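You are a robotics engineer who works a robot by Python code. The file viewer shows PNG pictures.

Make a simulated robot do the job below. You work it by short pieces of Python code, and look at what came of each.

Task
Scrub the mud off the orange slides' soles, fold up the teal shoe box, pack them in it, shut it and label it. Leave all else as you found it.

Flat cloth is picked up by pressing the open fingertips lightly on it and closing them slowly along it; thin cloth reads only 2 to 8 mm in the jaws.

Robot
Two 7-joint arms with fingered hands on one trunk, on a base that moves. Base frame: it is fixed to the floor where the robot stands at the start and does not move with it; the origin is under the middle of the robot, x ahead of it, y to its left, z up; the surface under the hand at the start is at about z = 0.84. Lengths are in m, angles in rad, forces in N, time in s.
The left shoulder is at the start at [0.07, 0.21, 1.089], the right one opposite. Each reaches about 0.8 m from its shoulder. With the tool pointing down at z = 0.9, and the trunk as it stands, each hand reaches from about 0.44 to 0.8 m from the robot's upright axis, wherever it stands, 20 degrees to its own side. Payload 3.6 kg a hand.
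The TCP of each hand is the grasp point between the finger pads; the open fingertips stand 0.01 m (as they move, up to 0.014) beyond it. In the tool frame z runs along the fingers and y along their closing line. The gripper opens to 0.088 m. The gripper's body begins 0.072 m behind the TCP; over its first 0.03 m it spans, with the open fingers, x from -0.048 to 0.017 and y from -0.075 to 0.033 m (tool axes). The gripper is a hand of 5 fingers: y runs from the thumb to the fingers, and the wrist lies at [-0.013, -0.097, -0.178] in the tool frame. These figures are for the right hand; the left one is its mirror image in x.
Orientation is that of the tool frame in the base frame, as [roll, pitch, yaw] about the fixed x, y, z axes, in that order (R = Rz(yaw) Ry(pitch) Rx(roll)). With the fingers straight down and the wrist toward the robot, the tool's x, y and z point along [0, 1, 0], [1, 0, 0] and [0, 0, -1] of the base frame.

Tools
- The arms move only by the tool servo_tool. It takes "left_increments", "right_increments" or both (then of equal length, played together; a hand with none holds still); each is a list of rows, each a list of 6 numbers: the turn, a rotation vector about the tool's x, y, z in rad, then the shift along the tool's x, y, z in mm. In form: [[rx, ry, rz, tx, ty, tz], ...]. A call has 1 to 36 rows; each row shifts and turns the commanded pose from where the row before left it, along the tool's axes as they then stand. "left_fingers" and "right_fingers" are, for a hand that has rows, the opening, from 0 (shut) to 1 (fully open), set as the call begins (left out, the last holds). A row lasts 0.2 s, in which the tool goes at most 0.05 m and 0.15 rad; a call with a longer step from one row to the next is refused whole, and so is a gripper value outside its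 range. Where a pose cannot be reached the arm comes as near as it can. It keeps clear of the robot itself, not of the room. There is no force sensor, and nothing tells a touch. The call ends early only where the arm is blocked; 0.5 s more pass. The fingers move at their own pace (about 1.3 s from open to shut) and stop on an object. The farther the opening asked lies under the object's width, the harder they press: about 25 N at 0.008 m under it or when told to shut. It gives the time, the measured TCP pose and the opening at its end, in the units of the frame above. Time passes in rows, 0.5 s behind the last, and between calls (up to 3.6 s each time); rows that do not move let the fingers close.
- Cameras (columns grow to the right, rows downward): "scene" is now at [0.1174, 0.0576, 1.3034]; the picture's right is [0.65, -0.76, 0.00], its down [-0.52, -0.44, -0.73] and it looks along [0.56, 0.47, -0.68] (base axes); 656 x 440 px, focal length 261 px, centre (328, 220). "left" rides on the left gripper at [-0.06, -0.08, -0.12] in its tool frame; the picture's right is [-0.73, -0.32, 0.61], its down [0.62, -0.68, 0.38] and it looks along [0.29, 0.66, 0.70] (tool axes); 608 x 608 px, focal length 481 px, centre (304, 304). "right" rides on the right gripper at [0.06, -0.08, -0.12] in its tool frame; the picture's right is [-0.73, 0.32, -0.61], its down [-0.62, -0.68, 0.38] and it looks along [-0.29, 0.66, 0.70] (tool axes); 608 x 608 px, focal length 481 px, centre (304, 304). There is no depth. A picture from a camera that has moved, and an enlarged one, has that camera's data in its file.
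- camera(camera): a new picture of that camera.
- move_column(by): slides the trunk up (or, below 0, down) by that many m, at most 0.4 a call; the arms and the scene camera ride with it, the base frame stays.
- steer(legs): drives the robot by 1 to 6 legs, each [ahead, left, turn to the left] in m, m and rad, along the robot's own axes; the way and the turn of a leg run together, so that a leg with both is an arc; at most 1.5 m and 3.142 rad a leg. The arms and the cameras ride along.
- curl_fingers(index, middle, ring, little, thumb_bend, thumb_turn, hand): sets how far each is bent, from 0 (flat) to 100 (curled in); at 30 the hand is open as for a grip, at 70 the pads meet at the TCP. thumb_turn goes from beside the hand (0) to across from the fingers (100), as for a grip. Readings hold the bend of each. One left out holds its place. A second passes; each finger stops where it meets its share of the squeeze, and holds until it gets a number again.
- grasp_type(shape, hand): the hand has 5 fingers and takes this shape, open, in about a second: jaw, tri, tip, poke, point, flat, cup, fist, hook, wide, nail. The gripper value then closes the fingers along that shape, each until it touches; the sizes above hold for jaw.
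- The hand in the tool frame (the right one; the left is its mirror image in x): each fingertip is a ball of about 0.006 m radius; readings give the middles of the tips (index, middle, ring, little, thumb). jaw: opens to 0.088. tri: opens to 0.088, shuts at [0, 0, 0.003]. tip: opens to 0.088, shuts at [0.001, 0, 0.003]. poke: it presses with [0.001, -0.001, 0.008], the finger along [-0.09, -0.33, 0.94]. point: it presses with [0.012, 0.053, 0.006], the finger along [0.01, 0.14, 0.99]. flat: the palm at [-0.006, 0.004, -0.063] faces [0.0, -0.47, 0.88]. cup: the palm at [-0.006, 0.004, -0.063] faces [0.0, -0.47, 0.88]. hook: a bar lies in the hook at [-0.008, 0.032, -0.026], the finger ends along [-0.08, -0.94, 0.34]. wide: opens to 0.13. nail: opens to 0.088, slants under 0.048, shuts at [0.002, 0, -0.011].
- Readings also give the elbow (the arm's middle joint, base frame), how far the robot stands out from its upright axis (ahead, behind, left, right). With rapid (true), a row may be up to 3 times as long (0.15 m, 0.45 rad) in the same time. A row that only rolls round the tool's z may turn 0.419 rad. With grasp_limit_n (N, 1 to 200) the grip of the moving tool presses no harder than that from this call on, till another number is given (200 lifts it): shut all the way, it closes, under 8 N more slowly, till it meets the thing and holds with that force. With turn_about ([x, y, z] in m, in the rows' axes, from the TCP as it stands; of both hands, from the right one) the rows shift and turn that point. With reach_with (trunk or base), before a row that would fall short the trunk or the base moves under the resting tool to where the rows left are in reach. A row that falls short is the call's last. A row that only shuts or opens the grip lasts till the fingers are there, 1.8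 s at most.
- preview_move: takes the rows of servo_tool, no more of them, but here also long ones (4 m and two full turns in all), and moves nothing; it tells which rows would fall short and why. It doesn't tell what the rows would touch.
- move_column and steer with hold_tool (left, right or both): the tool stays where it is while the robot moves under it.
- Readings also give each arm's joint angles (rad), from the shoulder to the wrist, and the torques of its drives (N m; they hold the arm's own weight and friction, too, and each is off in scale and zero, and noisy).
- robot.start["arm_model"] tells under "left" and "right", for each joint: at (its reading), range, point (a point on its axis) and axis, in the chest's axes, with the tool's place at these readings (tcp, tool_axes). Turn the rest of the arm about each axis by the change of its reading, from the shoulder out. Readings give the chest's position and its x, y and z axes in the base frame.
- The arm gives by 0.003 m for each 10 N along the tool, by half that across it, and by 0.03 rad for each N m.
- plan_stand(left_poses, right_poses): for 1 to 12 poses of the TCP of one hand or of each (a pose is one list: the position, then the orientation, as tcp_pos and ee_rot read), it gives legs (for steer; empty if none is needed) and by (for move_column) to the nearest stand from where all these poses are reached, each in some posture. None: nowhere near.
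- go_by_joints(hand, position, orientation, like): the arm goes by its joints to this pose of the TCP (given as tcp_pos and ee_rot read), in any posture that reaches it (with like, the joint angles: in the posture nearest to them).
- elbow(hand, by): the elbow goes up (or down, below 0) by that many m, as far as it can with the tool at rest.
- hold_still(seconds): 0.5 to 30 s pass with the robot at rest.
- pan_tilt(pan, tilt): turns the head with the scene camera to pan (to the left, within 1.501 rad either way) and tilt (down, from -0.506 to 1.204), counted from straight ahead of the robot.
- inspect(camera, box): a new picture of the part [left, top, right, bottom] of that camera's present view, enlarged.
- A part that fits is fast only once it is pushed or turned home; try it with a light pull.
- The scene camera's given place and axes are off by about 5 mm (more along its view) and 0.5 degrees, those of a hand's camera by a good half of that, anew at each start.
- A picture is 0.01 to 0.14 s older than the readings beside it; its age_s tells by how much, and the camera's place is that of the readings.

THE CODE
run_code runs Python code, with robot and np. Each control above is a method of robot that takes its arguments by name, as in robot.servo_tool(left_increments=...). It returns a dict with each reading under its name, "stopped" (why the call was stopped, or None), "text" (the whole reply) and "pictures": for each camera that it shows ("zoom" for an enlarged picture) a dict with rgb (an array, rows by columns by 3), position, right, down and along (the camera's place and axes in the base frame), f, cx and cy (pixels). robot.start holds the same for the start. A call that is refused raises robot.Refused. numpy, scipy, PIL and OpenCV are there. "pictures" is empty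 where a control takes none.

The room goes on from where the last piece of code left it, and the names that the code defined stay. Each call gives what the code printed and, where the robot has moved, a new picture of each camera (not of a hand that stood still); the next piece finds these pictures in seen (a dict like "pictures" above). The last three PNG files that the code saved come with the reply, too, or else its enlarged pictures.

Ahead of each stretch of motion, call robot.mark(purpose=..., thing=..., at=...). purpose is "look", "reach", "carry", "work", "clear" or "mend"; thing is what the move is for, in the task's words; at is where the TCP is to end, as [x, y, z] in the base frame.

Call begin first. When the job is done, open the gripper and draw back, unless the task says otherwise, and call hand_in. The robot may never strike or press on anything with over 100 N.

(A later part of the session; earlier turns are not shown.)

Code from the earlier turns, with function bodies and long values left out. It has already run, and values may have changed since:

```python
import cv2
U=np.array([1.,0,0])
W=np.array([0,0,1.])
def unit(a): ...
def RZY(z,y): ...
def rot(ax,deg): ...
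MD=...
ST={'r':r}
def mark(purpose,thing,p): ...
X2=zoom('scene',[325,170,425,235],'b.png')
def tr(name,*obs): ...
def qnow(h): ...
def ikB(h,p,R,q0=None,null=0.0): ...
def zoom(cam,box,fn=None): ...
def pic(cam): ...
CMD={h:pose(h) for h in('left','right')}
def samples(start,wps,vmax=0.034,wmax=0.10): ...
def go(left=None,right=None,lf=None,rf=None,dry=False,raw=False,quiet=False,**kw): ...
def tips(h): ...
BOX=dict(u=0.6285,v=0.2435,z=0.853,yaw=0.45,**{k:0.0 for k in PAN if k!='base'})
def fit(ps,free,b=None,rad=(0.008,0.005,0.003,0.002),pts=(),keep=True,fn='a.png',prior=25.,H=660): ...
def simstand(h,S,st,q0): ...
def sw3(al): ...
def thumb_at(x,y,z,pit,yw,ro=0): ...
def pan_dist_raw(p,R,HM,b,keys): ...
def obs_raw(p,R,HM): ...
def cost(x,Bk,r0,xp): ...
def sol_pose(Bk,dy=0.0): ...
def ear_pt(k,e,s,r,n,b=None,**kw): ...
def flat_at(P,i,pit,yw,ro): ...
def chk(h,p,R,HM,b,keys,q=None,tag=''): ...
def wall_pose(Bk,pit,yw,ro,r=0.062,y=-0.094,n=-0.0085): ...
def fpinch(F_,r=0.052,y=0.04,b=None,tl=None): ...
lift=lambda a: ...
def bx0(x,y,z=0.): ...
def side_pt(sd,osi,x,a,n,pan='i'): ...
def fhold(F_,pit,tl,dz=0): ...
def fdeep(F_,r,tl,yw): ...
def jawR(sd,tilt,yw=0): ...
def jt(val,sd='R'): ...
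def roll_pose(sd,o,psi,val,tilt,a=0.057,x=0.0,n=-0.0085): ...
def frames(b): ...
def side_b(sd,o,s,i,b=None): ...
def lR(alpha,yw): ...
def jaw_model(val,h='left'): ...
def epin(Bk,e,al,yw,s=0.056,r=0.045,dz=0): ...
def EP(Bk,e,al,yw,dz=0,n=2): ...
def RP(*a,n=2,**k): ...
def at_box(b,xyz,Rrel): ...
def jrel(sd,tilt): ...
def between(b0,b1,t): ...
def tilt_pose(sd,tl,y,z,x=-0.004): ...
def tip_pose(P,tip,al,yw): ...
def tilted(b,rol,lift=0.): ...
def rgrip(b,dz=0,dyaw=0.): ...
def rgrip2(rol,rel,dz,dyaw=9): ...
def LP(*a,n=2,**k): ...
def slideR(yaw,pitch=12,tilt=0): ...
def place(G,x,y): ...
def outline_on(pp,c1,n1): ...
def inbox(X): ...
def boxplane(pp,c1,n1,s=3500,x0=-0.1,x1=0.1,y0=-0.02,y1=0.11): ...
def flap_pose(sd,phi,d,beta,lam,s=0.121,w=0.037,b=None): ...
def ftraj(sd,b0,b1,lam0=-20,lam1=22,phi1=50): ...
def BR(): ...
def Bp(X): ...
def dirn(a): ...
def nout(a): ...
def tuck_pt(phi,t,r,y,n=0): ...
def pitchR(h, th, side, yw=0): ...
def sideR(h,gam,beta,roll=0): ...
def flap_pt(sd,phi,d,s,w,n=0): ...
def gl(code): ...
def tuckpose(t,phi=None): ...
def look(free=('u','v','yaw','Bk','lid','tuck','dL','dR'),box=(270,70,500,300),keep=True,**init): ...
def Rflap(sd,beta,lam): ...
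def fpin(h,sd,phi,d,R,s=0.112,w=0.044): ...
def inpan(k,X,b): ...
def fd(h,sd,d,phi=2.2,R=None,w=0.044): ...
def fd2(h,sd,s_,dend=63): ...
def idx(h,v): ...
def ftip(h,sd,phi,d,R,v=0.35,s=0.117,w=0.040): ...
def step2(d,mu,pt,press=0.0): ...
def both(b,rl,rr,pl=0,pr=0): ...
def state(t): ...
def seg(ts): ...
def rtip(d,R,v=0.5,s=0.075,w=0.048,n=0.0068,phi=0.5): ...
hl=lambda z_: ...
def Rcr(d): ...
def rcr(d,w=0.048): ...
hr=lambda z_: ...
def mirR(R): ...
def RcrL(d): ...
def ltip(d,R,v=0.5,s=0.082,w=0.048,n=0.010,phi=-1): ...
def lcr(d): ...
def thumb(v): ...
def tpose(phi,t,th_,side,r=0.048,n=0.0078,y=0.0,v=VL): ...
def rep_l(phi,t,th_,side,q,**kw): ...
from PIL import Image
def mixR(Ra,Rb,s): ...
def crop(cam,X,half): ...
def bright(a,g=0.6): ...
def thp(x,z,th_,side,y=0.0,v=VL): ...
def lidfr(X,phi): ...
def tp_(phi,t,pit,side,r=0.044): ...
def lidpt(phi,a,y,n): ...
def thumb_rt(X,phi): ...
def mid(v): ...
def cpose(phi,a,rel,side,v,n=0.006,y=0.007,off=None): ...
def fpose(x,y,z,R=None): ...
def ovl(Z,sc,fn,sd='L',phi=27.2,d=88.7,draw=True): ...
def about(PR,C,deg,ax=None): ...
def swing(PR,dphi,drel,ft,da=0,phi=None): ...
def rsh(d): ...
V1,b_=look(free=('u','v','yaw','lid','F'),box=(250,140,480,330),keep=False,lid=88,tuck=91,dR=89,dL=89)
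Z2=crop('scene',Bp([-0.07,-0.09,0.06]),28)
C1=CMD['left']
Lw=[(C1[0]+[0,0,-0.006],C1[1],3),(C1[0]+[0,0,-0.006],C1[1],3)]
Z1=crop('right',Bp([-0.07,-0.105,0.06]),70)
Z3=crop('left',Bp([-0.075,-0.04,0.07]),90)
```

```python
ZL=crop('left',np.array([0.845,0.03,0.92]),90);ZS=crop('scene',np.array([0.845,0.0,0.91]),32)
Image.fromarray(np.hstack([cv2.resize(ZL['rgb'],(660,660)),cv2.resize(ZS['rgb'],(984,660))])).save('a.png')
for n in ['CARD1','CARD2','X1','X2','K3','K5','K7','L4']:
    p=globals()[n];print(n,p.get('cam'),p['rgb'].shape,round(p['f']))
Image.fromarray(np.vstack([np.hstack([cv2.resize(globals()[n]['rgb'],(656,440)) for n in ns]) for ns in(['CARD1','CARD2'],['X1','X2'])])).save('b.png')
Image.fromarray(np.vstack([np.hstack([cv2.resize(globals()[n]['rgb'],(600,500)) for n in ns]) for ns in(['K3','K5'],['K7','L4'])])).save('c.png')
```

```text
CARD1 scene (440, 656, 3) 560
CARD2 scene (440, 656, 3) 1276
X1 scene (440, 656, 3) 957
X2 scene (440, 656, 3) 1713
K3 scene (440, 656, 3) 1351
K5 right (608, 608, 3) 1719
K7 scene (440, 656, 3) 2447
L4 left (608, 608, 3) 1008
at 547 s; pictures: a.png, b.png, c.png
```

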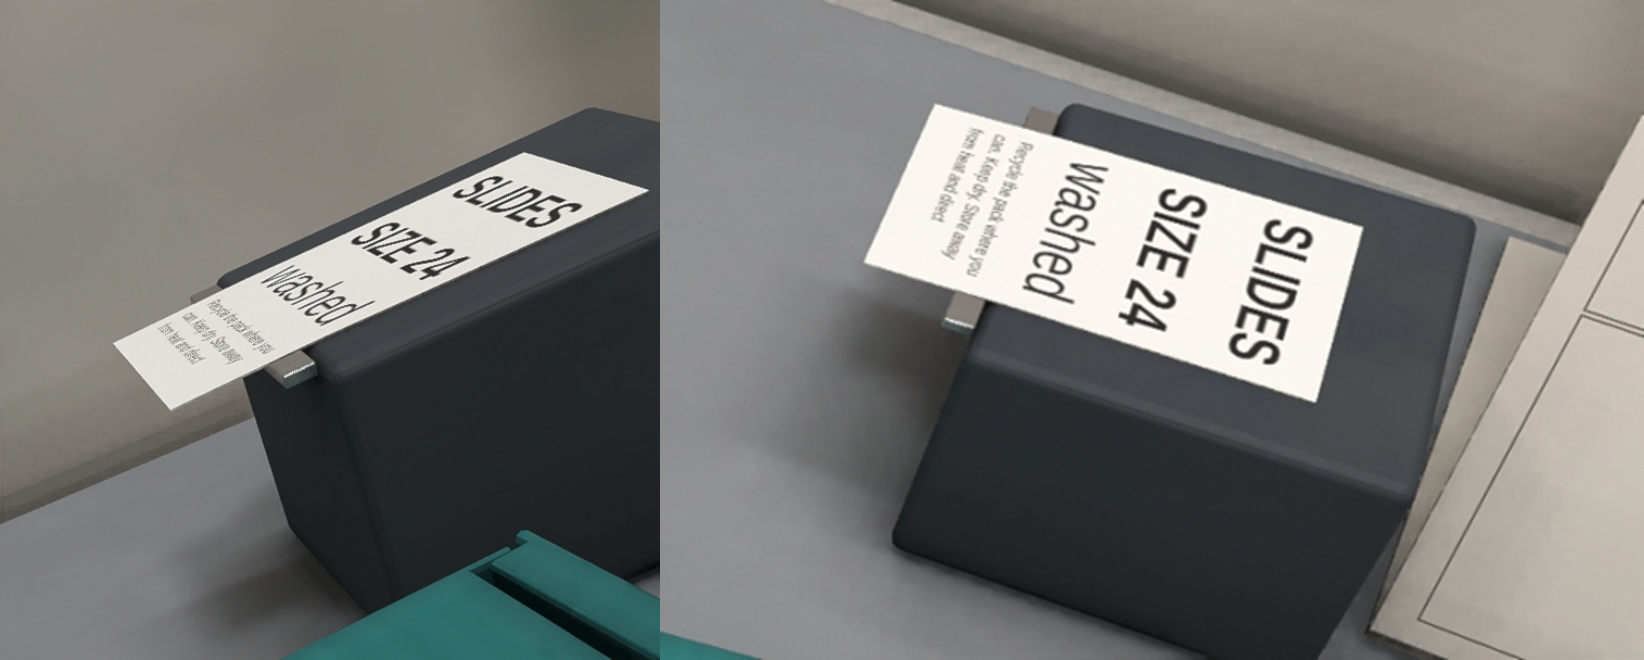

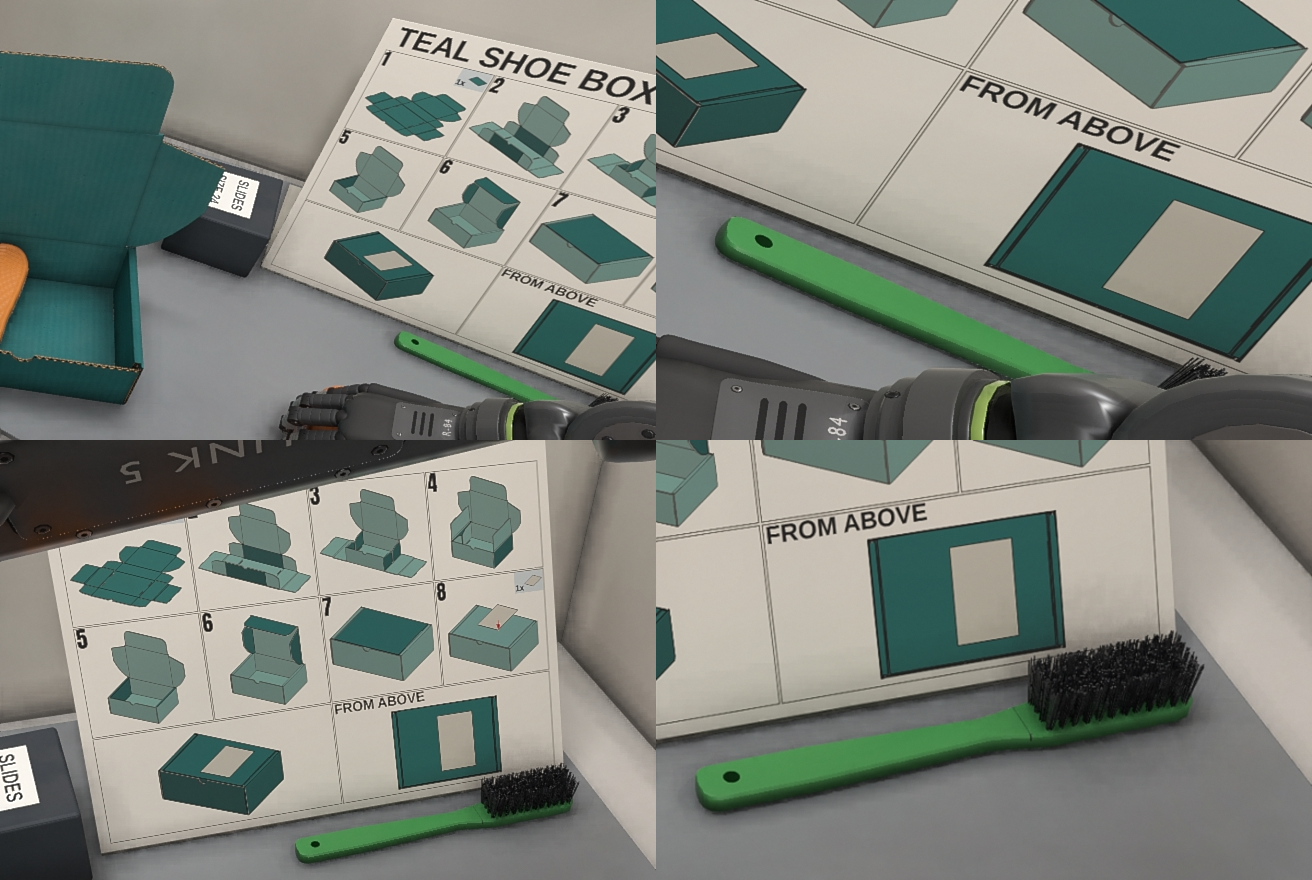

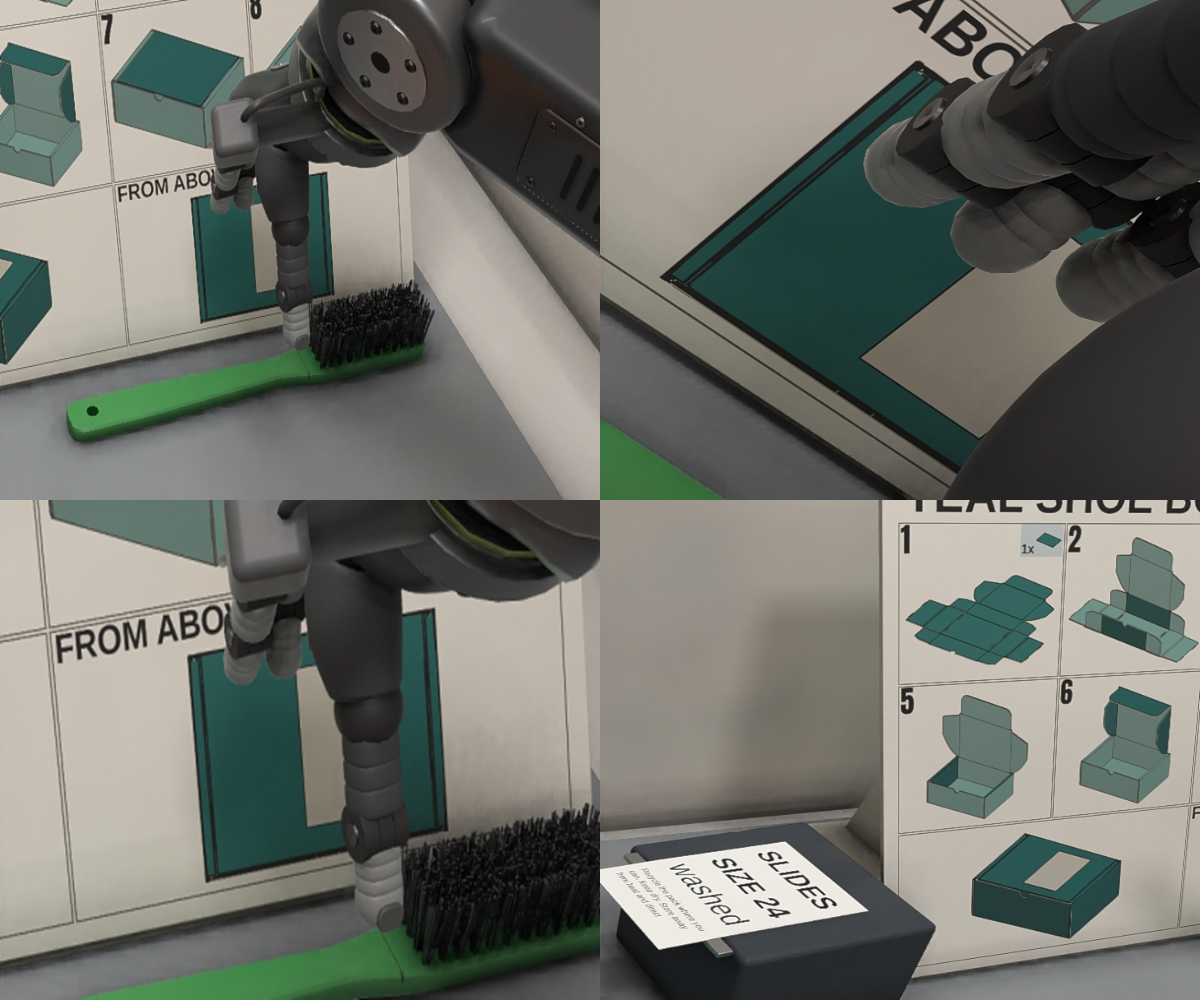

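```python
src=np.float32([[868-656,540-440],[1056-656,511-440],[1065-656,647-440],[881-656,678-440]])
Wd,Hd=229*3,161*3;m=60
Hm=cv2.getPerspectiveTransform(src,np.float32([[m,m],[m+Wd,m],[m+Wd,m+Hd],[m,m+Hd]]))
im=cv2.warpPerspective(X2['rgb'],Hm,(Wd+2*m,Hd+2*m),flags=cv2.INTER_CUBIC)
g=im.astype(float);teal=(g[...,1]-g[...,0]>20)|(g.mean(-1)<90)
rows=teal[m+100:m+Hd-100];cols=teal[:,m+350:m+480]
def runs(v): 
    d=np.flatnonzero(np.diff((v>0.5).astype(int)));return d
print('x edges mm',(runs(rows.mean(0))-m)/3,'y edges mm',(runs(cols.mean(1))-m)/3)
Zc_=zoom('scene',(495,195,560,245))
Image.fromarray(np.hstack([im,cv2.resize(Zc_['rgb'],(int(656*im.shape[0]/440),im.shape[0]))])).save('a.png')
k=608/660;k2=656/984
for nm,a,b in[('near-left',(172,410),(863,262)),('far-left',(113,344),(935,104)),('near-right',(649,189),(1316,402)),('far-right',(526,152),(1363,227))]:
    tr(nm,(ZL,a[0]*k,a[1]*k),(ZS,(b[0]-660)*k2,b[1]*k2))
tr('bar near-left top',(ZL,283*k,378*k),(ZS,(942-660)*k2,320*k2))
tr('bar far-left top',(ZL,189*k,296*k),(ZS,(1031-660)*k2,108*k2))
```

```text
x edges mm [ -1.3333  96.     171.3333 228.3333] y edges mm [ -1.6667  22.3333 137.     160.6667]
near-left [0.813  0.0733 0.9259] [0. 0.]
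far-left [0.889  0.0793 0.9259] [0.0004 0.0004]
near-right [ 0.8211 -0.0405  0.9271] [0. 0.]
far-right [ 0.8971 -0.0348  0.9269] [0.0002 0.0002]
bar near-left top [0.8021 0.0485 0.9259] [0.0001 0.0001]
bar far-left top [0.9009 0.056  0.9264] [0.0005 0.0005]
at 547 s; pictures: a.png
```

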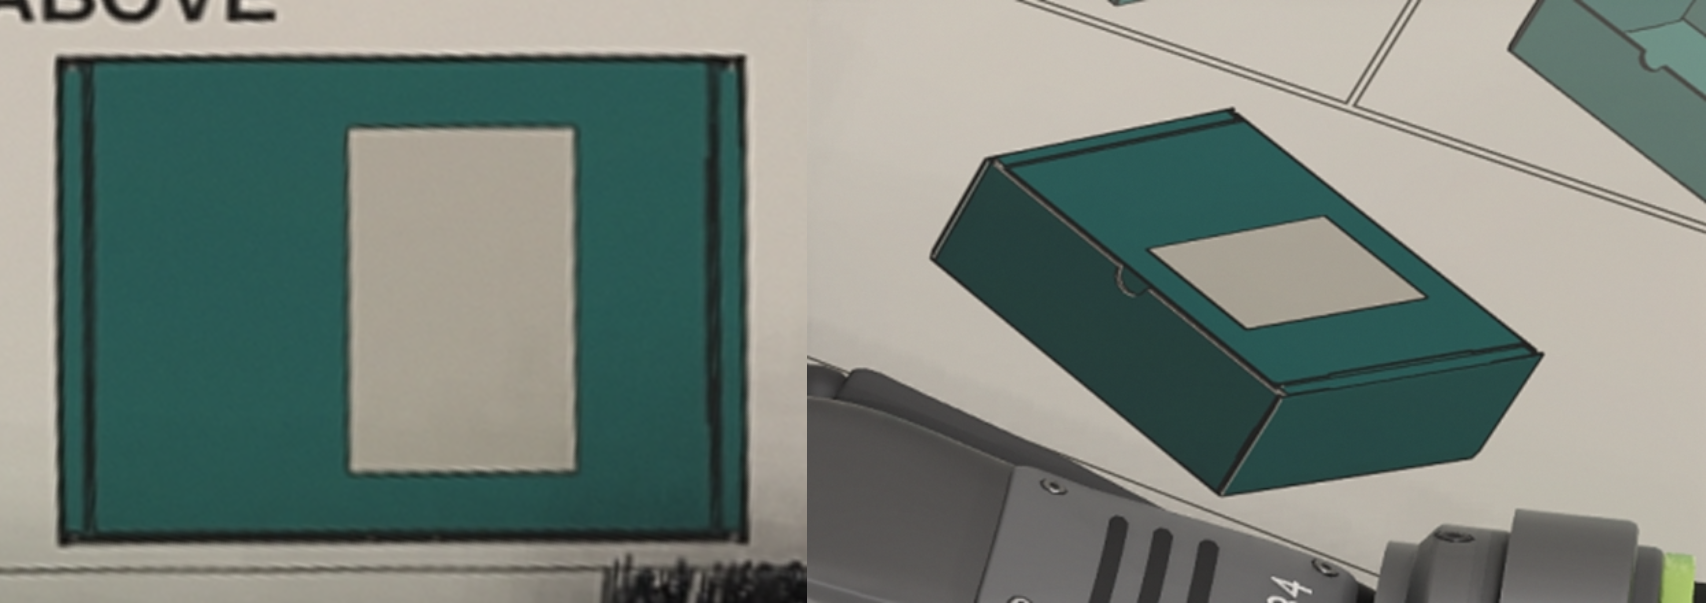

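```python
q,e,J=ikB('left',*CMD['left']);print(J.round(3),np.linalg.norm(J[3]-J[1]),np.linalg.norm(J[5]-J[3]));print(MD['left']['rng'])
print({k:v for k,v in ST['r'].items() if k not in('text','pictures') and 'joint' not in k and 'finger' not in k})
LE=np.array([0.851,0.0763,0.9265]);LD=unit(np.array([0.071,-0.9975,0]))   # free end middle, direction to far end
def labR(d,beta,psi,under='thumb'):
    b=np.radians(beta);z=d*np.cos(b)-W*np.sin(b);y=d*np.sin(b)+W*np.cos(b)
    z=rot(y,psi)@z
    return RZY(z,y if under=='thumb' else -y)
Wr=np.array([0.013,-0.097,-0.178])
for un,be in(('thumb',28),('fing',0)):
    for psi in (0,20,35,50):
        R=labR(LD,be,psi,un);print(un,psi,(LE+LD*0.011+R@Wr).round(3))
```

```text
[[0.12  0.092 1.19 ]
 [0.096 0.156 1.19 ]
 [0.125 0.24  1.163]
 [0.215 0.423 1.092]
 [0.277 0.35  1.075]
 [0.359 0.17  1.066]
 [0.403 0.161 1.034]] 0.30806375295158783 0.29263484965358755
[[-1.1519  2.9671]
 [-0.4014  2.5656]
 [-2.5656  2.5656]
 [ 0.0349  2.5133]
 [-2.8623  2.8623]
 [-1.4137  1.4137]
 [-3.002   3.002 ]]
{'stopped': None, 'clock': 547.1, 'left_tcp_pos': [0.4456, 0.2529, 0.9356], 'left_ee_rot': [2.874, 0.37, 1.939], 'left_opening': 0.0439, 'left_shape': 'jaw', 'left_bend': [50.0, 50.0, 51.0, 50.0, 51.0, 100.0], 'left_elbow': [0.0825, 0.4721, 1.0913], 'right_tcp_pos': [0.5749, 0.0975, 0.9719], 'right_ee_rot': [2.666, 0.002, -2.881], 'right_opening': 0.0693, 'right_shape': 'jaw', 'right_bend': [38.0, 38.0, 38.0, 38.0, 40.0, 99.0], 'right_elbow': [0.5403, -0.3364, 1.136], 'trunk travel left (down, up)': [-0.725, 0.215], 'robot x, y, heading': [0.1135, -0.0309, 0.637], 'stands out': [0.5, 0.267, 0.482, 0.569], 'chest position': [0.1171, -0.0311, 1.1893], 'chest axes': [[0.8046, 0.5938, -0.0014], [-0.5938, 0.8046, 0.0003], [0.0013, 0.0006, 1.0]], 'head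 pan, tilt': [0.22, 0.85]}
thumb 0 [0.85  0.268 0.924]
thumb 20 [0.789 0.259 0.921]
thumb 35 [0.748 0.239 0.913]
thumb 50 [0.713 0.211 0.899]
fing 0 [0.826 0.242 1.024]
fing 20 [0.767 0.223 1.024]
fing 35 [0.729 0.195 1.024]
fing 50 [0.7   0.159 1.024]
at 547 s; pictures: none, as the robot has not moved
```

```python
BX=BR()@U
def pickP(beta,psi): return LE+LD*0.011,labR(LD,beta,psi)
def placeP(beta,psi): return Bp([-0.046,-0.02,0.0765+0.016]),labR(BX,beta,psi)
def seg_box(a,b,rad):
    X=inbox(a+(b-a)*np.linspace(0,1,15)[:,None]);return float((np.linalg.norm(X-np.clip(X,[-0.082,-0.115,0],[0.082,0.115,0.077]),axis=1)-rad).min())
qL=qnow('left')
def best(h,PR,st,seeds):
    o=[simstand(h,[PR],st,s)[0] for s in seeds];o=[x for x in o if x[0]<0.001]
    return o
for cz in(1.19,1.10):
  for psi in(15,25,35,45):
    for v0 in(-0.10,-0.03,0.04):
        st=(0.175,v0,cz,0)
        # continuous path from a neutral pose
        P=pickP(29,psi);S=samples((np.array([0.62,v0+0.24,cz-0.17]),CMD['left'][1]),[(P[0]-P[1][:,2]*0.05+[0,0,0.0],P[1],10),(P[0],P[1],2)])
        o=simstand('left',S,st,qL);e,mg,q,J=o[-1]
        print(cz,psi,v0,'err %.4f'%e,q.round(2),'el',J[3].round(2),'wr',J[5].round(3),'box %.3f'%seg_box(J[3],J[5],0.042),'elv %.2f'%max(x[3][3][1] for x in o))
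```

```text
1.19 15 -0.1 err 0.0324 [ 1.09  0.39 -1.3   0.31 -0.    1.39  1.01] el [0.51 0.2  1.06] wr [0.77  0.252 0.943] box 0.027 elv 0.41
1.19 15 -0.03 err 0.0252 [ 1.07  0.35 -1.29  0.46 -0.02  1.24  0.99] el [0.51 0.26 1.05] wr [0.777 0.258 0.94 ] box 0.027 elv 0.48
1.19 15 0.04 err 0.0210 [ 0.98  0.13 -0.67  0.38 -0.66  1.24  1.08] el [0.51 0.27 1.04] wr [0.784 0.259 0.935] box 0.020 elv 0.55
1.19 25 -0.1 err 0.0098 [ 1.06  0.33 -1.19  0.2  -0.02  1.39  0.89] el [0.51 0.18 1.06] wr [0.764 0.25  0.928] box 0.015 elv 0.41
1.19 25 -0.03 err 0.0001 [ 0.96  0.17 -0.31  0.31 -0.92  1.31  0.98] el [0.51 0.22 1.04] wr [0.774 0.253 0.922] box 0.011 elv 0.48
1.19 25 0.04 err 0.0000 [ 0.89  0.09 -0.35  0.46 -0.91  1.14  1.  ] el [0.5  0.27 1.02] wr [0.774 0.253 0.922] box 0.001 elv 0.55
1.19 35 -0.1 err 0.0749 [ 1.52  0.56 -2.55  1.24 -1.56 -1.19  2.98] el [0.51 0.26 1.15] wr [0.681 0.198 0.924] box -0.009 elv 0.41
1.19 35 -0.03 err 0.0564 [ 1.51  0.43 -2.55  1.2  -1.47 -1.17  2.98] el [0.53 0.29 1.15] wr [0.695 0.212 0.924] box 0.004 elv 0.48
1.19 35 0.04 err 0.0431 [ 1.5   0.28 -2.55  1.14 -1.38 -1.14  2.98] el [0.54 0.32 1.14] wr [0.706 0.222 0.923] box 0.015 elv 0.55
1.19 45 -0.1 err 0.0366 [ 1.47  0.52 -2.55  1.14 -1.49 -1.24  2.98] el [0.51 0.25 1.14] wr [0.692 0.2   0.913] box -0.008 elv 0.41
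1.19 45 -0.03 err 0.0185 [ 1.46  0.38 -2.55  1.08 -1.41 -1.21  2.98] el [0.53 0.28 1.13] wr [0.707 0.212 0.911] box 0.004 elv 0.48
1.19 45 0.04 err 0.0032 [ 1.33  0.32 -2.26  0.97 -1.57 -1.04  2.98] el [0.53 0.32 1.1 ] wr [0.721 0.22  0.908] box 0.009 elv 0.55
1.1 15 -0.1 err 0.0072 [ 1.22  0.43 -1.32  0.37 -0.    1.39  1.15] el [0.52 0.21 1.01] wr [0.796 0.26  0.929] box 0.004 elv 0.41
1.1 15 -0.03 err 0.0001 [ 1.15  0.37 -1.08  0.52 -0.24  1.23  1.19] el [0.52 0.26 0.99] wr [0.804 0.262 0.927] box -0.003 elv 0.48
1.1 15 0.04 err 0.0001 [ 1.11  0.28 -1.02  0.62 -0.32  1.07  1.2 ] el [0.52 0.31 0.98] wr [0.804 0.262 0.927] box 0.003 elv 0.55
1.1 25 -0.1 err 0.0000 [ 0.92  0.45 -0.51  0.74 -0.7   1.18  1.27] el [0.48 0.23 0.95] wr [0.775 0.253 0.922] box -0.035 elv 0.41
1.1 25 -0.03 err 0.0000 [ 0.88  0.38 -0.56  0.88 -0.73  1.01  1.29] el [0.48 0.28 0.94] wr [0.775 0.253 0.922] box -0.035 elv 0.48
1.1 25 0.04 err 0.0000 [ 0.88  0.28 -0.61  0.93 -0.76  0.87  1.29] el [0.49 0.32 0.93] wr [0.775 0.253 0.922] box -0.015 elv 0.55
1.1 35 -0.1 err 0.0730 [ 1.74  0.65 -2.55  1.44 -1.55 -1.08  2.98] el [0.5  0.28 1.12] wr [0.685 0.195 0.912] box -0.017 elv 0.41
1.1 35 -0.03 err 0.0000 [ 0.7   0.28 -0.25  1.1  -1.06  0.9   1.34] el [0.46 0.26 0.89] wr [0.748 0.239 0.916] box -0.042 elv 0.48
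1.1 35 0.04 err 0.0000 [ 0.71  0.19 -0.35  1.12 -1.08  0.76  1.33] el [0.46 0.3  0.89] wr [0.748 0.239 0.916] box -0.038 elv 0.55
1.1 45 -0.1 err 0.0316 [ 1.7   0.62 -2.55  1.35 -1.5  -1.12  2.98] el [0.5  0.27 1.11] wr [0.697 0.202 0.906] box -0.012 elv 0.41
1.1 45 -0.03 err 0.0265 [ 1.54  0.64 -2.18  1.29 -1.69 -0.89  2.98] el [0.5  0.34 1.08] wr [0.719 0.229 0.915] box 0.003 elv 0.48
1.1 45 0.04 err 0.0001 [ 1.27  0.55 -1.71  1.25 -1.94 -0.63  2.98] el [0.51 0.38 1.01] wr [0.724 0.221 0.907] box -0.009 elv 0.55
at 547 s; pictures: none, as the robot has not moved
```

```python
C1=CMD['left']
Lw=[(C1[0]+[0,0,0.008],C1[1],2),(C1[0]+BR()@np.array([-0.004,0.004,0.04]),C1[1],3)]
mark('clear','teal shoe box lid',Lw[-1][0])
r=go(left=Lw)
Z1=crop('right',Bp([-0.07,-0.105,0.06]),70);Z3=crop('left',Bp([-0.075,-0.04,0.07]),90)
Image.fromarray(np.hstack([cv2.resize(bright(Z1['rgb'],0.6),(660,660)),cv2.resize(bright(Z3['rgb'],0.6),(660,660))])).save('d.png')
```

```text
left t 548.6 at [0.4949 0.1188 0.9727] dev mm [-3.2  0.3 -0.3] deg [ 0.1 -0.5  0.1] open 0.0439 q [1.222, 0.876, -1.548, 2.419, 0.361, -1.112, 1.676] el [0.21 0.43 1.11] tq [7.18, 2.18, 4.97, 2.96, -0.33, 0.28, -0.04]
at 549 s; pictures: scene, left, d.png
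```

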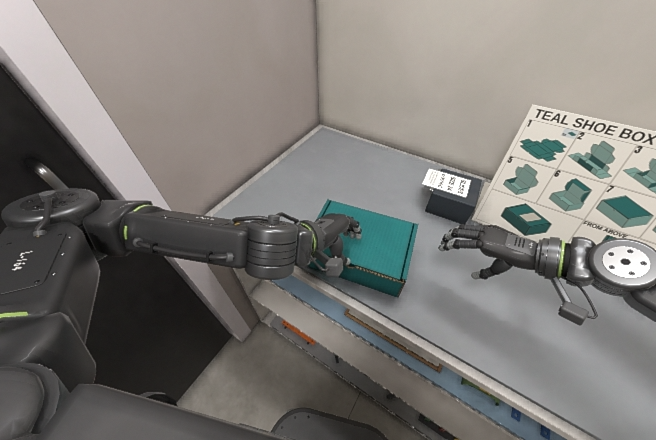

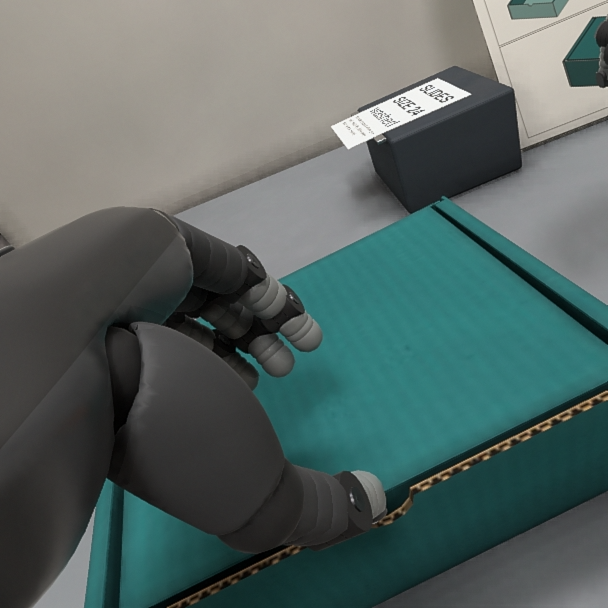

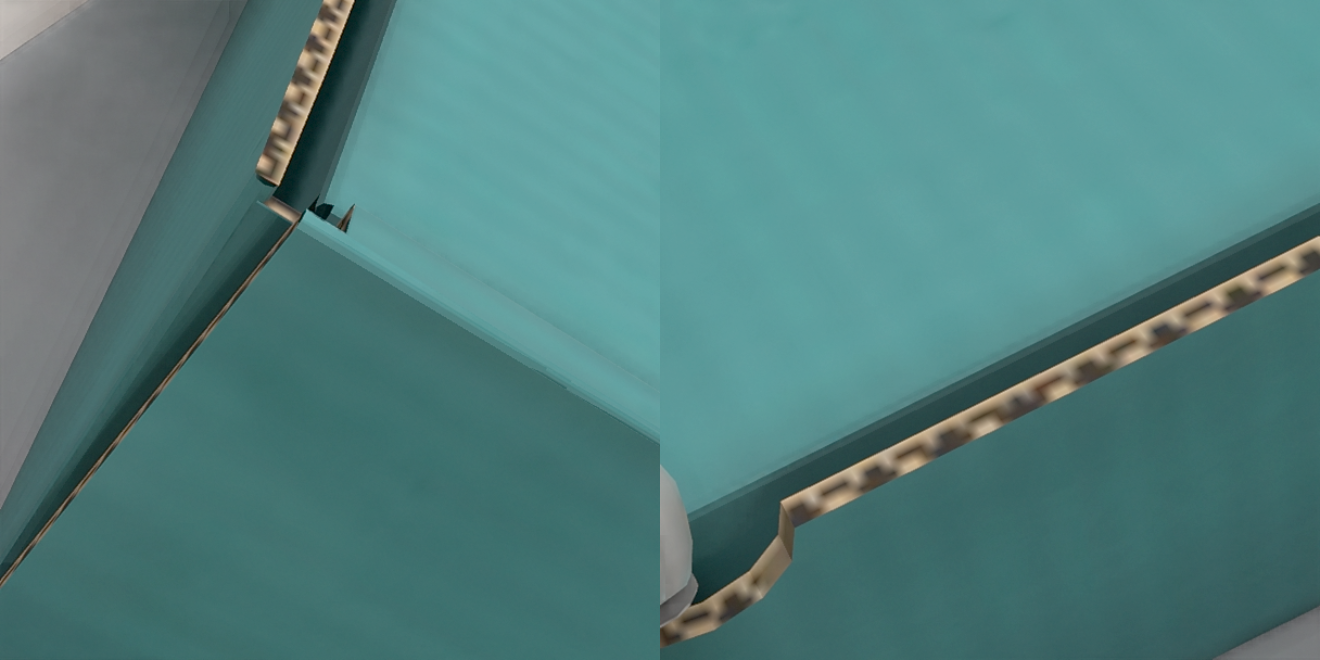

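```python
BOX.update(lid=90,tuck=89,F=86.5,dR=89,dL=89)
def pickP(beta,psi,dep=0.011): return LE+LD*dep,labR(LD,beta,psi,'fing')
def placeP(beta,psi,h=0.035): return Bp([-0.057+0.011,-0.02,0.0765+h]),labR(BR()@U,beta,psi,'fing')
seeds=[np.array(s) for s in([1.0,0.3,-0.8,0.6,-1.2,1.0,-0.8],[1.0,0.3,-0.8,0.6,1.9,-1.0,2.3],[1.1,0.4,-1.2,0.6,0,1.1,-1.9],[1.1,0.4,-1.2,0.6,-2.5,-1.1,0.7])]
for psi in(10,20,30):
  for be in(0,8):
    for u0,v0 in((0.17,-0.03),(0.17,0.02),(0.15,0.02)):
        st=(u0,v0,1.19,0)
        for s in seeds[2:3]:
            e,mg,q,J=simstand('left',[pickP(be,psi)],st,s)[0]
            print(psi,be,u0,v0,'err %.4f'%e,q.round(2),'el',J[3].round(2),'wr',J[5].round(3))
```

```text
10 0 0.17 -0.03 err 0.0000 [ 1.33  0.41 -1.73  0.65 -0.49  0.99 -1.56] el [0.52 0.27 1.12] wr [0.796 0.235 1.023]
10 0 0.17 0.02 err 0.0001 [ 1.34  0.34 -1.77  0.69 -0.49  0.89 -1.5 ] el [0.53 0.3  1.12] wr [0.796 0.235 1.023]
10 0 0.15 0.02 err 0.0010 [ 1.3   0.1  -1.72  0.19 -0.46  1.13 -1.62] el [0.51 0.23 1.11] wr [0.795 0.235 1.024]
10 8 0.17 -0.03 err 0.0001 [ 1.41  0.42 -1.85  0.74 -0.58  0.93 -1.44] el [0.53 0.28 1.14] wr [0.797 0.22  1.047]
10 8 0.17 0.02 err 0.0000 [ 1.43  0.33 -1.89  0.75 -0.57  0.86 -1.37] el [0.53 0.3  1.14] wr [0.797 0.22  1.047]
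10 8 0.15 0.02 err 0.0001 [ 1.38  0.18 -1.84  0.42 -0.55  1.01 -1.46] el [0.52 0.26 1.13] wr [0.797 0.22  1.047]
20 0 0.17 -0.03 err 0.0002 [ 1.38  0.53 -1.84  0.96 -0.49  0.67 -1.38] el [0.51 0.31 1.13] wr [0.768 0.223 1.023]
20 0 0.17 0.02 err 0.0000 [ 1.41  0.44 -1.9   0.98 -0.46  0.58 -1.32] el [0.52 0.33 1.14] wr [0.768 0.222 1.023]
20 0 0.15 0.02 err 0.0000 [ 1.38  0.36 -1.85  0.79 -0.46  0.68 -1.36] el [0.51 0.31 1.13] wr [0.768 0.222 1.023]
20 8 0.17 -0.03 err 0.0000 [ 1.49  0.51 -1.98  1.01 -0.58  0.63 -1.24] el [0.52 0.31 1.16] wr [0.769 0.207 1.045]
20 8 0.17 0.02 err 0.0001 [ 1.53  0.41 -2.06  1.02 -0.54  0.55 -1.17] el [0.53 0.33 1.16] wr [0.769 0.208 1.045]
20 8 0.15 0.02 err 0.0000 [ 1.48  0.34 -2.    0.84 -0.53  0.64 -1.22] el [0.51 0.3  1.15] wr [0.769 0.207 1.045]
30 0 0.17 -0.03 err 0.0002 [ 1.48  0.58 -2.01  1.17 -0.44  0.38 -1.22] el [0.51 0.32 1.15] wr [0.742 0.206 1.023]
30 0 0.17 0.02 err 0.0000 [ 1.52  0.46 -2.09  1.17 -0.37  0.29 -1.18] el [0.52 0.34 1.16] wr [0.742 0.206 1.023]
30 0 0.15 0.02 err 0.0000 [ 1.47  0.41 -2.03  1.02 -0.39  0.37 -1.19] el [0.51 0.33 1.15] wr [0.742 0.206 1.023]
30 8 0.17 -0.03 err 0.0001 [ 1.62  0.51 -2.21  1.2  -0.5   0.33 -1.07] el [0.52 0.31 1.19] wr [0.743 0.191 1.043]
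30 8 0.17 0.02 err 0.0000 [ 1.66  0.38 -2.3   1.19 -0.4   0.26 -1.04] el [0.53 0.32 1.2 ] wr [0.743 0.191 1.043]
30 8 0.15 0.02 err 0.0001 [ 1.6   0.34 -2.23  1.05 -0.43  0.34 -1.05] el [0.51 0.31 1.18] wr [0.743 0.191 1.043]
at 549 s; pictures: none, as the robot has not moved
```

```python
def chain(psi,be,stP,stQ,beQ=22):
    P=pickP(0,psi);e,mg,q,J=simstand('left',[P],stP,seeds[2])[0]
    up=(P[0]+[0,0,0.10],labR(LD,15,psi,'fing'));Q=placeP(beQ,psi)
    S=samples(P,[up+(4,)]);o=simstand('left',S,stP,q);q=o[-1][2]
    # ride with the base
    Rp,Rq=rot(W,stP[3]),rot(W,stQ[3]);p2=Rq@Rp.T@(up[0]-np.array(stP[:3]))+np.array(stQ[:3]);R2=Rq@Rp.T@up[1]
    S=samples((p2,R2),[(Q[0]+[0,0,0.05],Q[1],16),Q+(3,)]);o=simstand('left',S,stQ,q)
    print(psi,stP[:2],'->',stQ,'maxerr %.4f'%max(x[0] for x in o),'mg %.2f'%min(x[1] for x in o),o[-1][2].round(2),'el',o[-1][3][3].round(2),'wr',o[-1][3][5].round(2),'elv %.2f'%max(x[3][3][1] for x in o),'minq6 %.2f'%min(abs(x[2][5]) for x in o))
for psi in(12,20):
    for stQ in[(0.168,-0.05,1.19,0),(0.168,-0.10,1.19,0),(0.10,-0.05,1.19,0),(0.05,-0.05,1.19,0),(0.05,-0.08,1.19,15),(0.08,-0.08,1.19,20)]:
        stP=(0.168,stQ[1] if stQ[0]>0.16 else -0.03,1.19,0);chain(psi,0,stP,stQ)
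```

```text
12 (0.168, -0.05) -> (0.168, -0.05, 1.19, 0) maxerr 0.0208 mg 0.02 [ 2.37 -0.11 -2.55  2.49 -1.96  0.87  2.84] el [0.46 0.11 1.39] wr [0.43 0.02 1.11] elv 0.34 minq6 0.33
12 (0.168, -0.1) -> (0.168, -0.1, 1.19, 0) maxerr 0.0420 mg 0.02 [ 2.19  0.29 -2.54  2.49 -2.06  1.16  2.57] el [0.49 0.18 1.34] wr [0.45 0.01 1.11] elv 0.34 minq6 0.44
12 (0.168, -0.03) -> (0.1, -0.05, 1.19, 0) maxerr 0.0002 mg 0.03 [ 2.1   0.33 -2.38  2.34 -2.01  1.23  2.4 ] el [0.43 0.24 1.32] wr [0.42 0.03 1.12] elv 0.32 minq6 0.32
12 (0.168, -0.03) -> (0.05, -0.05, 1.19, 0) maxerr 0.0001 mg 0.02 [ 2.13  0.29 -2.44  2.17 -1.95  1.09  2.27] el [0.38 0.23 1.33] wr [0.42 0.03 1.12] elv 0.31 minq6 0.34
12 (0.168, -0.03) -> (0.05, -0.08, 1.19, 15) maxerr 0.0002 mg 0.02 [ 2.15  0.03 -2.42  1.98 -1.87  0.91  2.11] el [0.32 0.2  1.34] wr [0.42 0.03 1.12] elv 0.34 minq6 0.29
12 (0.168, -0.03) -> (0.08, -0.08, 1.19, 20) maxerr 0.0002 mg 0.02 [ 2.15 -0.03 -2.36  2.02 -1.89  0.93  2.14] el [0.33 0.2  1.34] wr [0.42 0.03 1.12] elv 0.36 minq6 0.28
20 (0.168, -0.05) -> (0.168, -0.05, 1.19, 0) maxerr 0.0026 mg 0.02 [ 2.09  0.19 -2.32  2.46 -1.88  1.34  2.7 ] el [0.51 0.19 1.32] wr [0.43 0.01 1.11] elv 0.33 minq6 0.30
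20 (0.168, -0.1) -> (0.168, -0.1, 1.19, 0) maxerr 0.0243 mg 0.02 [ 2.22  0.2  -2.54  2.49 -1.95  1.15  2.69] el [0.49 0.15 1.36] wr [ 0.44 -0.    1.11] elv 0.32 minq6 0.39
20 (0.168, -0.03) -> (0.1, -0.05, 1.19, 0) maxerr 0.0002 mg 0.02 [ 2.09  0.25 -2.37  2.26 -1.87  1.26  2.45] el [0.44 0.21 1.32] wr [0.43 0.01 1.11] elv 0.30 minq6 0.29
20 (0.168, -0.03) -> (0.05, -0.05, 1.19, 0) maxerr 0.0002 mg 0.02 [ 2.11  0.21 -2.43  2.09 -1.81  1.15  2.3 ] el [0.39 0.2  1.33] wr [0.43 0.01 1.11] elv 0.30 minq6 0.30
20 (0.168, -0.03) -> (0.05, -0.08, 1.19, 15) maxerr 0.0002 mg 0.02 [ 2.12 -0.04 -2.4   1.9  -1.75  1.    2.13] el [0.33 0.18 1.33] wr [0.43 0.01 1.11] elv 0.34 minq6 0.28
20 (0.168, -0.03) -> (0.08, -0.08, 1.19, 20) maxerr 0.0002 mg 0.02 [ 2.13 -0.1  -2.34  1.94 -1.77  1.02  2.16] el [0.34 0.18 1.33] wr [0.43 0.01 1.11] elv 0.36 minq6 0.27
at 549 s; pictures: none, as the robot has not moved
```

```python
import itertools
def chain(psi,stP,stQ,beQ=20,bend=15):
    P=pickP(0,psi);e0,mg,q,J=simstand('left',[P],stP,seeds[2])[0];q4p=q[3]
    up=(P[0]+[0,0,0.10],labR(LD,bend,psi,'fing'));Q=placeP(beQ,psi)
    S=samples(P,[up+(4,)]);o=simstand('left',S,stP,q);q=o[-1][2];q0=q.copy()
    Rp,Rq=rot(W,stP[3]),rot(W,stQ[3]);p2=Rq@Rp.T@(up[0]-np.array(stP[:3]))+np.array(stQ[:3]);R2=Rq@Rp.T@up[1]
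    S=samples((p2,R2),[(Q[0]+[0,0,0.05],Q[1],14),Q+(3,)]);o=simstand('left',S,stQ,q)
    Qs=np.array([q0]+[x[2] for x in o])
    return dict(e=max([e0]+[x[0] for x in o]),mg=min(x[1] for x in o),q=o[-1][2],el=o[-1][3][3],elv=max(x[3][3][1] for x in o),step=abs(np.diff(Qs,axis=0)).max(),trav=abs(np.diff(Qs,axis=0)).sum(),q4p=q4p,p2=p2)
res=[]
for cz,psi in[(1.19,12),(1.19,20),(1.26,20),(1.26,28),(1.31,30)]:
    for u0,v0,hd in itertools.product((-0.06,0.0,0.06),(-0.03,-0.11,-0.19),(10,25,40)):
        c=chain(psi,(0.168,-0.03,cz,0),(u0,v0,cz,hd))
        Rr=jawR('R',30,-35);eR,mR,qR,JR=simstand('right',[(Bp([0.035,-0.02,0.085])-Rr@idx('right',0.8),Rr)],(u0,v0,cz,hd),qnow('right'))[0]
        if c['e']<0.001 and eR<0.001: res.append((min(c['mg'],mR),cz,psi,u0,v0,hd,c,qR,JR[3]))
res.sort(key=lambda x:-x[0])
for m,cz,psi,u0,v0,hd,c,qR,eR in res[:24]: print('%.2f'%m,cz,psi,(u0,v0,hd),c['q'].round(2),c['el'].round(2),'elv %.2f step %.2f trav %.1f q4p %.2f'%(c['elv'],c['step'],c['trav'],c['q4p']),'R',qR.round(1),eR.round(2))
```

```text
at 549 s; pictures: none, as the robot has not moved
```

```python
for cz,psi in[(1.19,20),(1.26,24)]:
    for u0,v0,hd in itertools.product((-0.04,0.06),(-0.03,-0.15),(10,25,40)):
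        c=chain(psi,(0.168,-0.03,cz,0),(u0,v0,cz,hd));o=[]
        for Rr in (jawR('R',30,0),jawR('R',30,35),pitchR('right',35,25),pitchR('right',45,25,25)):
            eR,mR,qR,JR=simstand('right',[(Bp([0.035,-0.02,0.085])-Rr@idx('right',0.5),Rr)],(u0,v0,cz,hd),qnow('right'))[0];o.append(round(eR,3))
        print(cz,psi,(u0,v0,hd),'e %.4f mg %.2f'%(c['e'],c['mg']),c['q'].round(2),c['el'].round(2),'elv %.2f step %.2f trav %.1f q4p %.2f'%(c['elv'],c['step'],c['trav'],c['q4p']),o)
```

```text
1.19 20 (-0.04, -0.03, 10) e 0.0002 mg 0.02 [ 2.06 -0.18 -2.5   1.52 -1.53  0.94  1.93] [0.27 0.16 1.31] elv 0.36 step 0.66 trav 8.2 q4p 0.95 [np.float64(0.036), np.float64(0.0), np.float64(0.006), np.float64(0.0)]
1.19 20 (-0.04, -0.03, 25) e 0.0002 mg 0.02 [ 1.88 -0.38 -2.27  1.2  -1.61  1.08  1.69] [0.23 0.18 1.26] elv 0.42 step 0.63 trav 8.6 q4p 0.95 [np.float64(0.0), np.float64(0.0), np.float64(0.0), np.float64(0.0)]
1.19 20 (-0.04, -0.03, 40) e 0.0393 mg 0.02 [ 1.4  -0.38 -1.66  1.14 -2.31  1.39  1.38] [0.18 0.24 1.14] elv 0.45 step 0.53 trav 10.3 q4p 0.95 [np.float64(0.0), np.float64(0.0), np.float64(0.0), np.float64(0.0)]
1.19 20 (-0.04, -0.15, 10) e 0.0002 mg 0.02 [ 2.06  0.15 -2.54  1.68 -1.78  0.9   1.89] [0.26 0.15 1.31] elv 0.25 step 0.59 trav 7.5 q4p 0.95 [np.float64(0.08), np.float64(0.0), np.float64(0.0), np.float64(0.0)]
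1.19 20 (-0.04, -0.15, 25) e 0.0002 mg 0.02 [ 2.03 -0.24 -2.55  1.38 -1.5   0.77  1.65] [0.22 0.1  1.3 ] elv 0.30 step 0.49 trav 7.3 q4p 0.95 [np.float64(0.021), np.float64(0.0), np.float64(0.0), np.float64(0.0)]
1.19 20 (-0.04, -0.15, 40) e 0.0002 mg 0.02 [ 1.73 -0.38 -2.14  1.01 -1.75  1.04  1.35] [0.18 0.12 1.22] elv 0.33 step 0.49 trav 8.2 q4p 0.95 [np.float64(0.0), np.float64(0.0), np.float64(0.0), np.float64(0.0)]
1.19 20 (0.06, -0.03, 10) e 0.0001 mg 0.02 [ 2.08 -0.04 -2.33  1.94 -1.77  1.14  2.27] [0.37 0.2  1.32] elv 0.37 step 0.72 trav 9.3 q4p 0.95 [np.float64(0.0), np.float64(0.0), np.float64(0.0), np.float64(0.0)]
1.19 20 (0.06, -0.03, 25) e 0.0001 mg 0.02 [ 2.1  -0.33 -2.27  1.71 -1.67  1.03  2.09] [0.31 0.19 1.32] elv 0.42 step 0.76 trav 9.3 q4p 0.95 [np.float64(0.0), np.float64(0.0), np.float64(0.0), np.float64(0.0)]
1.19 20 (0.06, -0.03, 40) e 0.0014 mg 0.02 [ 1.69 -0.38 -1.91  1.49 -2.01  1.39  1.78] [0.28 0.24 1.21] elv 0.45 step 0.81 trav 10.4 q4p 0.95 [np.float64(0.0), np.float64(0.0), np.float64(0.0), np.float64(0.0)]
1.19 20 (0.06, -0.15, 10) e 0.0002 mg 0.03 [ 2.08  0.35 -2.44  2.11 -2.02  1.13  2.16] [0.34 0.2  1.32] elv 0.25 step 0.65 trav 8.6 q4p 0.95 [np.float64(0.0), np.float64(0.0), np.float64(0.0), np.float64(0.0)]
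1.19 20 (0.06, -0.15, 25) e 0.0002 mg 0.02 [ 2.1  -0.03 -2.41  1.87 -1.87  0.94  2.04] [0.29 0.16 1.33] elv 0.30 step 0.66 trav 8.4 q4p 0.95 [np.float64(0.0), np.float64(0.0), np.float64(0.0), np.float64(0.0)]
1.19 20 (0.06, -0.15, 40) e 0.0001 mg 0.02 [ 2.14 -0.37 -2.39  1.63 -1.68  0.77  1.85] [0.25 0.11 1.32] elv 0.33 step 0.60 trav 8.4 q4p 0.95 [np.float64(0.0), np.float64(0.0), np.float64(0.0), np.float64(0.0)]
1.26 24 (-0.04, -0.03, 10) e 0.0002 mg 0.02 [ 1.7  -0.08 -2.29  1.36 -1.86  1.2   1.97] [0.3  0.19 1.28] elv 0.35 step 0.95 trav 8.8 q4p 0.80 [np.float64(0.057), np.float64(0.0), np.float64(0.0), np.float64(0.0)]
1.26 24 (-0.04, -0.03, 25) e 0.0002 mg 0.02 [ 1.55 -0.38 -2.16  1.   -1.91  1.23  1.7 ] [0.24 0.18 1.24] elv 0.41 step 0.93 trav 9.2 q4p 0.80 [np.float64(0.007), np.float64(0.0), np.float64(0.0), np.float64(0.0)]
1.26 24 (-0.04, -0.03, 40) e 0.0523 mg 0.02 [ 1.16 -0.38 -1.63  1.07 -2.58  1.39  1.37] [0.16 0.23 1.15] elv 0.44 step 0.94 trav 11.0 q4p 0.80 [np.float64(0.0), np.float64(0.0), np.float64(0.0), np.float64(0.0)]
1.26 24 (-0.04, -0.15, 10) e 0.0002 mg 0.02 [ 1.76  0.22 -2.37  1.54 -1.99  1.09  1.93] [0.28 0.16 1.3 ] elv 0.24 step 0.83 trav 8.0 q4p 0.80 [np.float64(0.101), np.float64(0.0), np.float64(0.0), np.float64(0.0)]
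1.26 24 (-0.04, -0.15, 25) e 0.0001 mg 0.02 [ 1.73 -0.19 -2.41  1.22 -1.79  0.96  1.73] [0.24 0.12 1.29] elv 0.29 step 0.70 trav 8.0 q4p 0.80 [np.float64(0.043), np.float64(0.0), np.float64(0.0), np.float64(0.0)]
1.26 24 (-0.04, -0.15, 40) e 0.0002 mg 0.02 [ 1.25 -0.38 -1.68  0.79 -2.42  1.26  1.22] [0.17 0.11 1.17] elv 0.32 step 0.72 trav 10.2 q4p 0.80 [np.float64(0.0), np.float64(0.0), np.float64(0.0), np.float64(0.0)]
1.26 24 (0.06, -0.03, 10) e 0.0001 mg 0.02 [ 1.75  0.01 -2.26  1.8  -1.98  1.35  2.3 ] [0.4  0.22 1.3 ] elv 0.36 step 0.98 trav 10.1 q4p 0.80 [np.float64(0.0), np.float64(0.0), np.float64(0.0), np.float64(0.0)]
1.26 24 (0.06, -0.03, 25) e 0.0002 mg 0.02 [ 1.67 -0.24 -2.16  1.57 -1.99  1.34  2.08] [0.34 0.22 1.27] elv 0.42 step 1.08 trav 9.9 q4p 0.80 [np.float64(0.0), np.float64(0.0), np.float64(0.0), np.float64(0.0)]
1.26 24 (0.06, -0.03, 40) e 0.0158 mg 0.02 [ 1.47 -0.38 -1.98  1.4  -2.19  1.39  1.81] [0.28 0.24 1.22] elv 0.45 step 1.14 trav 10.0 q4p 0.80 [np.float64(0.0), np.float64(0.0), np.float64(0.0), np.float64(0.0)]
1.26 24 (0.06, -0.15, 10) e 0.0001 mg 0.02 [ 1.72  0.42 -2.27  1.98 -2.22  1.35  2.15] [0.36 0.22 1.29] elv 0.26 step 0.97 trav 9.3 q4p 0.80 [np.float64(0.014), np.float64(0.0), np.float64(0.0), np.float64(0.0)]
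1.26 24 (0.06, -0.15, 25) e 0.0001 mg 0.02 [ 1.71  0.08 -2.23  1.74 -2.13  1.24  2.01] [0.31 0.2  1.29] elv 0.30 step 0.95 trav 8.9 q4p 0.80 [np.float64(0.0), np.float64(0.0), np.float64(0.0), np.float64(0.0)]
1.26 24 (0.06, -0.15, 40) e 0.0002 mg 0.02 [ 1.7  -0.24 -2.21  1.49 -2.04  1.13  1.84] [0.26 0.17 1.28] elv 0.33 step 0.82 trav 8.9 q4p 0.80 [np.float64(0.0), np.float64(0.0), np.float64(0.0), np.float64(0.0)]
at 549 s; pictures: none, as the robot has not moved
```

```python
def pickP(beta,psi,dep=0.011): return LE+LD*dep,labR(LD,beta,psi)
def placeP(beta,psi,h): return Bp([-0.057+0.011,-0.02,0.0765+h]),labR(BR()@U,beta,psi)
st0=(0.1001,-0.062,1.189,20)
def ride(PR,sa,sb):
    Ra,Rb=rot(W,sa[3]),rot(W,sb[3]);return Rb@Ra.T@(PR[0]-np.array(sa[:3]))+np.array(sb[:3]),Rb@Ra.T@PR[1]
for be,psi,v0 in itertools.product((32,38),(20,28,36),(-0.04,0.02)):
    stP=(0.168,v0,1.189,0);P=pickP(be,psi);s0=ride(CMD['left'],st0,stP)
    pre=P[0]-LD*0.04+[0,0,0.012]
    S=samples(s0,[(np.array([0.73,0.125,1.0]),mixR(s0[1],P[1],0.65),6),(pre,P[1],5),P+(3,)])
    o=simstand('left',S,stP,qnow('left'));e,mg,q,J=o[-1]
    print(be,psi,v0,'err %.4f mg %.2f'%(max(x[0] for x in o),min(x[1] for x in o)),q.round(2),'el',J[3].round(2),'wr',J[5].round(3),'box %.3f'%min(seg_box(x[3][3],x[3][5],0.042) for x in o),'elv %.2f'%max(x[3][3][1] for x in o),'step %.2f'%abs(np.diff([x[2] for x in o],axis=0)).max())
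```

```text
32 20 -0.04 err 0.0146 mg 0.08 [ 1.08  0.31 -1.23  0.35 -0.08  1.25  0.95] el [0.51 0.24 1.06] wr [0.774 0.255 0.942] box 0.027 elv 0.44 step 0.57
32 20 0.02 err 0.0089 mg 0.04 [ 1.11  0.09 -1.09  0.1  -0.22  1.3   0.93] el [0.52 0.23 1.07] wr [0.78  0.257 0.939] box 0.033 elv 0.49 step 0.48
32 28 -0.04 err 0.0002 mg 0.14 [ 0.98  0.32 -0.94  0.46 -0.29  1.13  0.89] el [0.49 0.24 1.04] wr [0.766 0.249 0.931] box 0.010 elv 0.44 step 0.33
32 28 0.02 err 0.0002 mg 0.15 [ 0.93  0.25 -0.85  0.57 -0.4   0.99  0.9 ] el [0.49 0.28 1.03] wr [0.766 0.249 0.931] box 0.006 elv 0.49 step 0.30
32 36 -0.04 err 0.0002 mg 0.14 [ 0.79  0.34 -0.6   0.75 -0.57  0.94  0.9 ] el [0.46 0.25 1.  ] wr [0.745 0.238 0.925] box -0.015 elv 0.44 step 0.28
32 36 0.02 err 0.0002 mg 0.14 [ 0.76  0.23 -0.56  0.8  -0.67  0.84  0.91] el [0.46 0.28 0.99] wr [0.745 0.238 0.925] box -0.019 elv 0.48 step 0.26
38 20 -0.04 err 0.0082 mg 0.02 [ 1.17  0.18 -1.62  0.08  0.19  1.36  0.95] el [0.52 0.2  1.07] wr [0.783 0.255 0.959] box 0.043 elv 0.44 step 0.45
38 20 0.02 err 0.0003 mg 0.15 [ 1.16  0.14 -1.43  0.19  0.01  1.2   0.94] el [0.52 0.24 1.07] wr [0.789 0.256 0.956] box 0.045 elv 0.49 step 0.35
38 28 -0.04 err 0.0001 mg 0.14 [ 1.05  0.42 -1.25  0.62 -0.08  0.99  0.85] el [0.49 0.27 1.05] wr [0.766 0.248 0.95 ] box 0.027 elv 0.44 step 0.30
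38 28 0.02 err 0.0002 mg 0.15 [ 1.    0.34 -1.12  0.7  -0.23  0.86  0.89] el [0.49 0.31 1.04] wr [0.766 0.248 0.95 ] box 0.023 elv 0.48 step 0.27
38 36 -0.04 err 0.0002 mg 0.14 [ 0.86  0.45 -0.87  0.84 -0.39  0.82  0.86] el [0.47 0.28 1.02] wr [0.745 0.237 0.943] box 0.002 elv 0.44 step 0.25
38 36 0.02 err 0.0002 mg 0.15 [ 0.83  0.34 -0.81  0.88 -0.52  0.71  0.9 ] el [0.47 0.31 1.  ] wr [0.745 0.237 0.943] box -0.001 elv 0.48 step 0.25
at 549 s; pictures: none, as the robot has not moved
```

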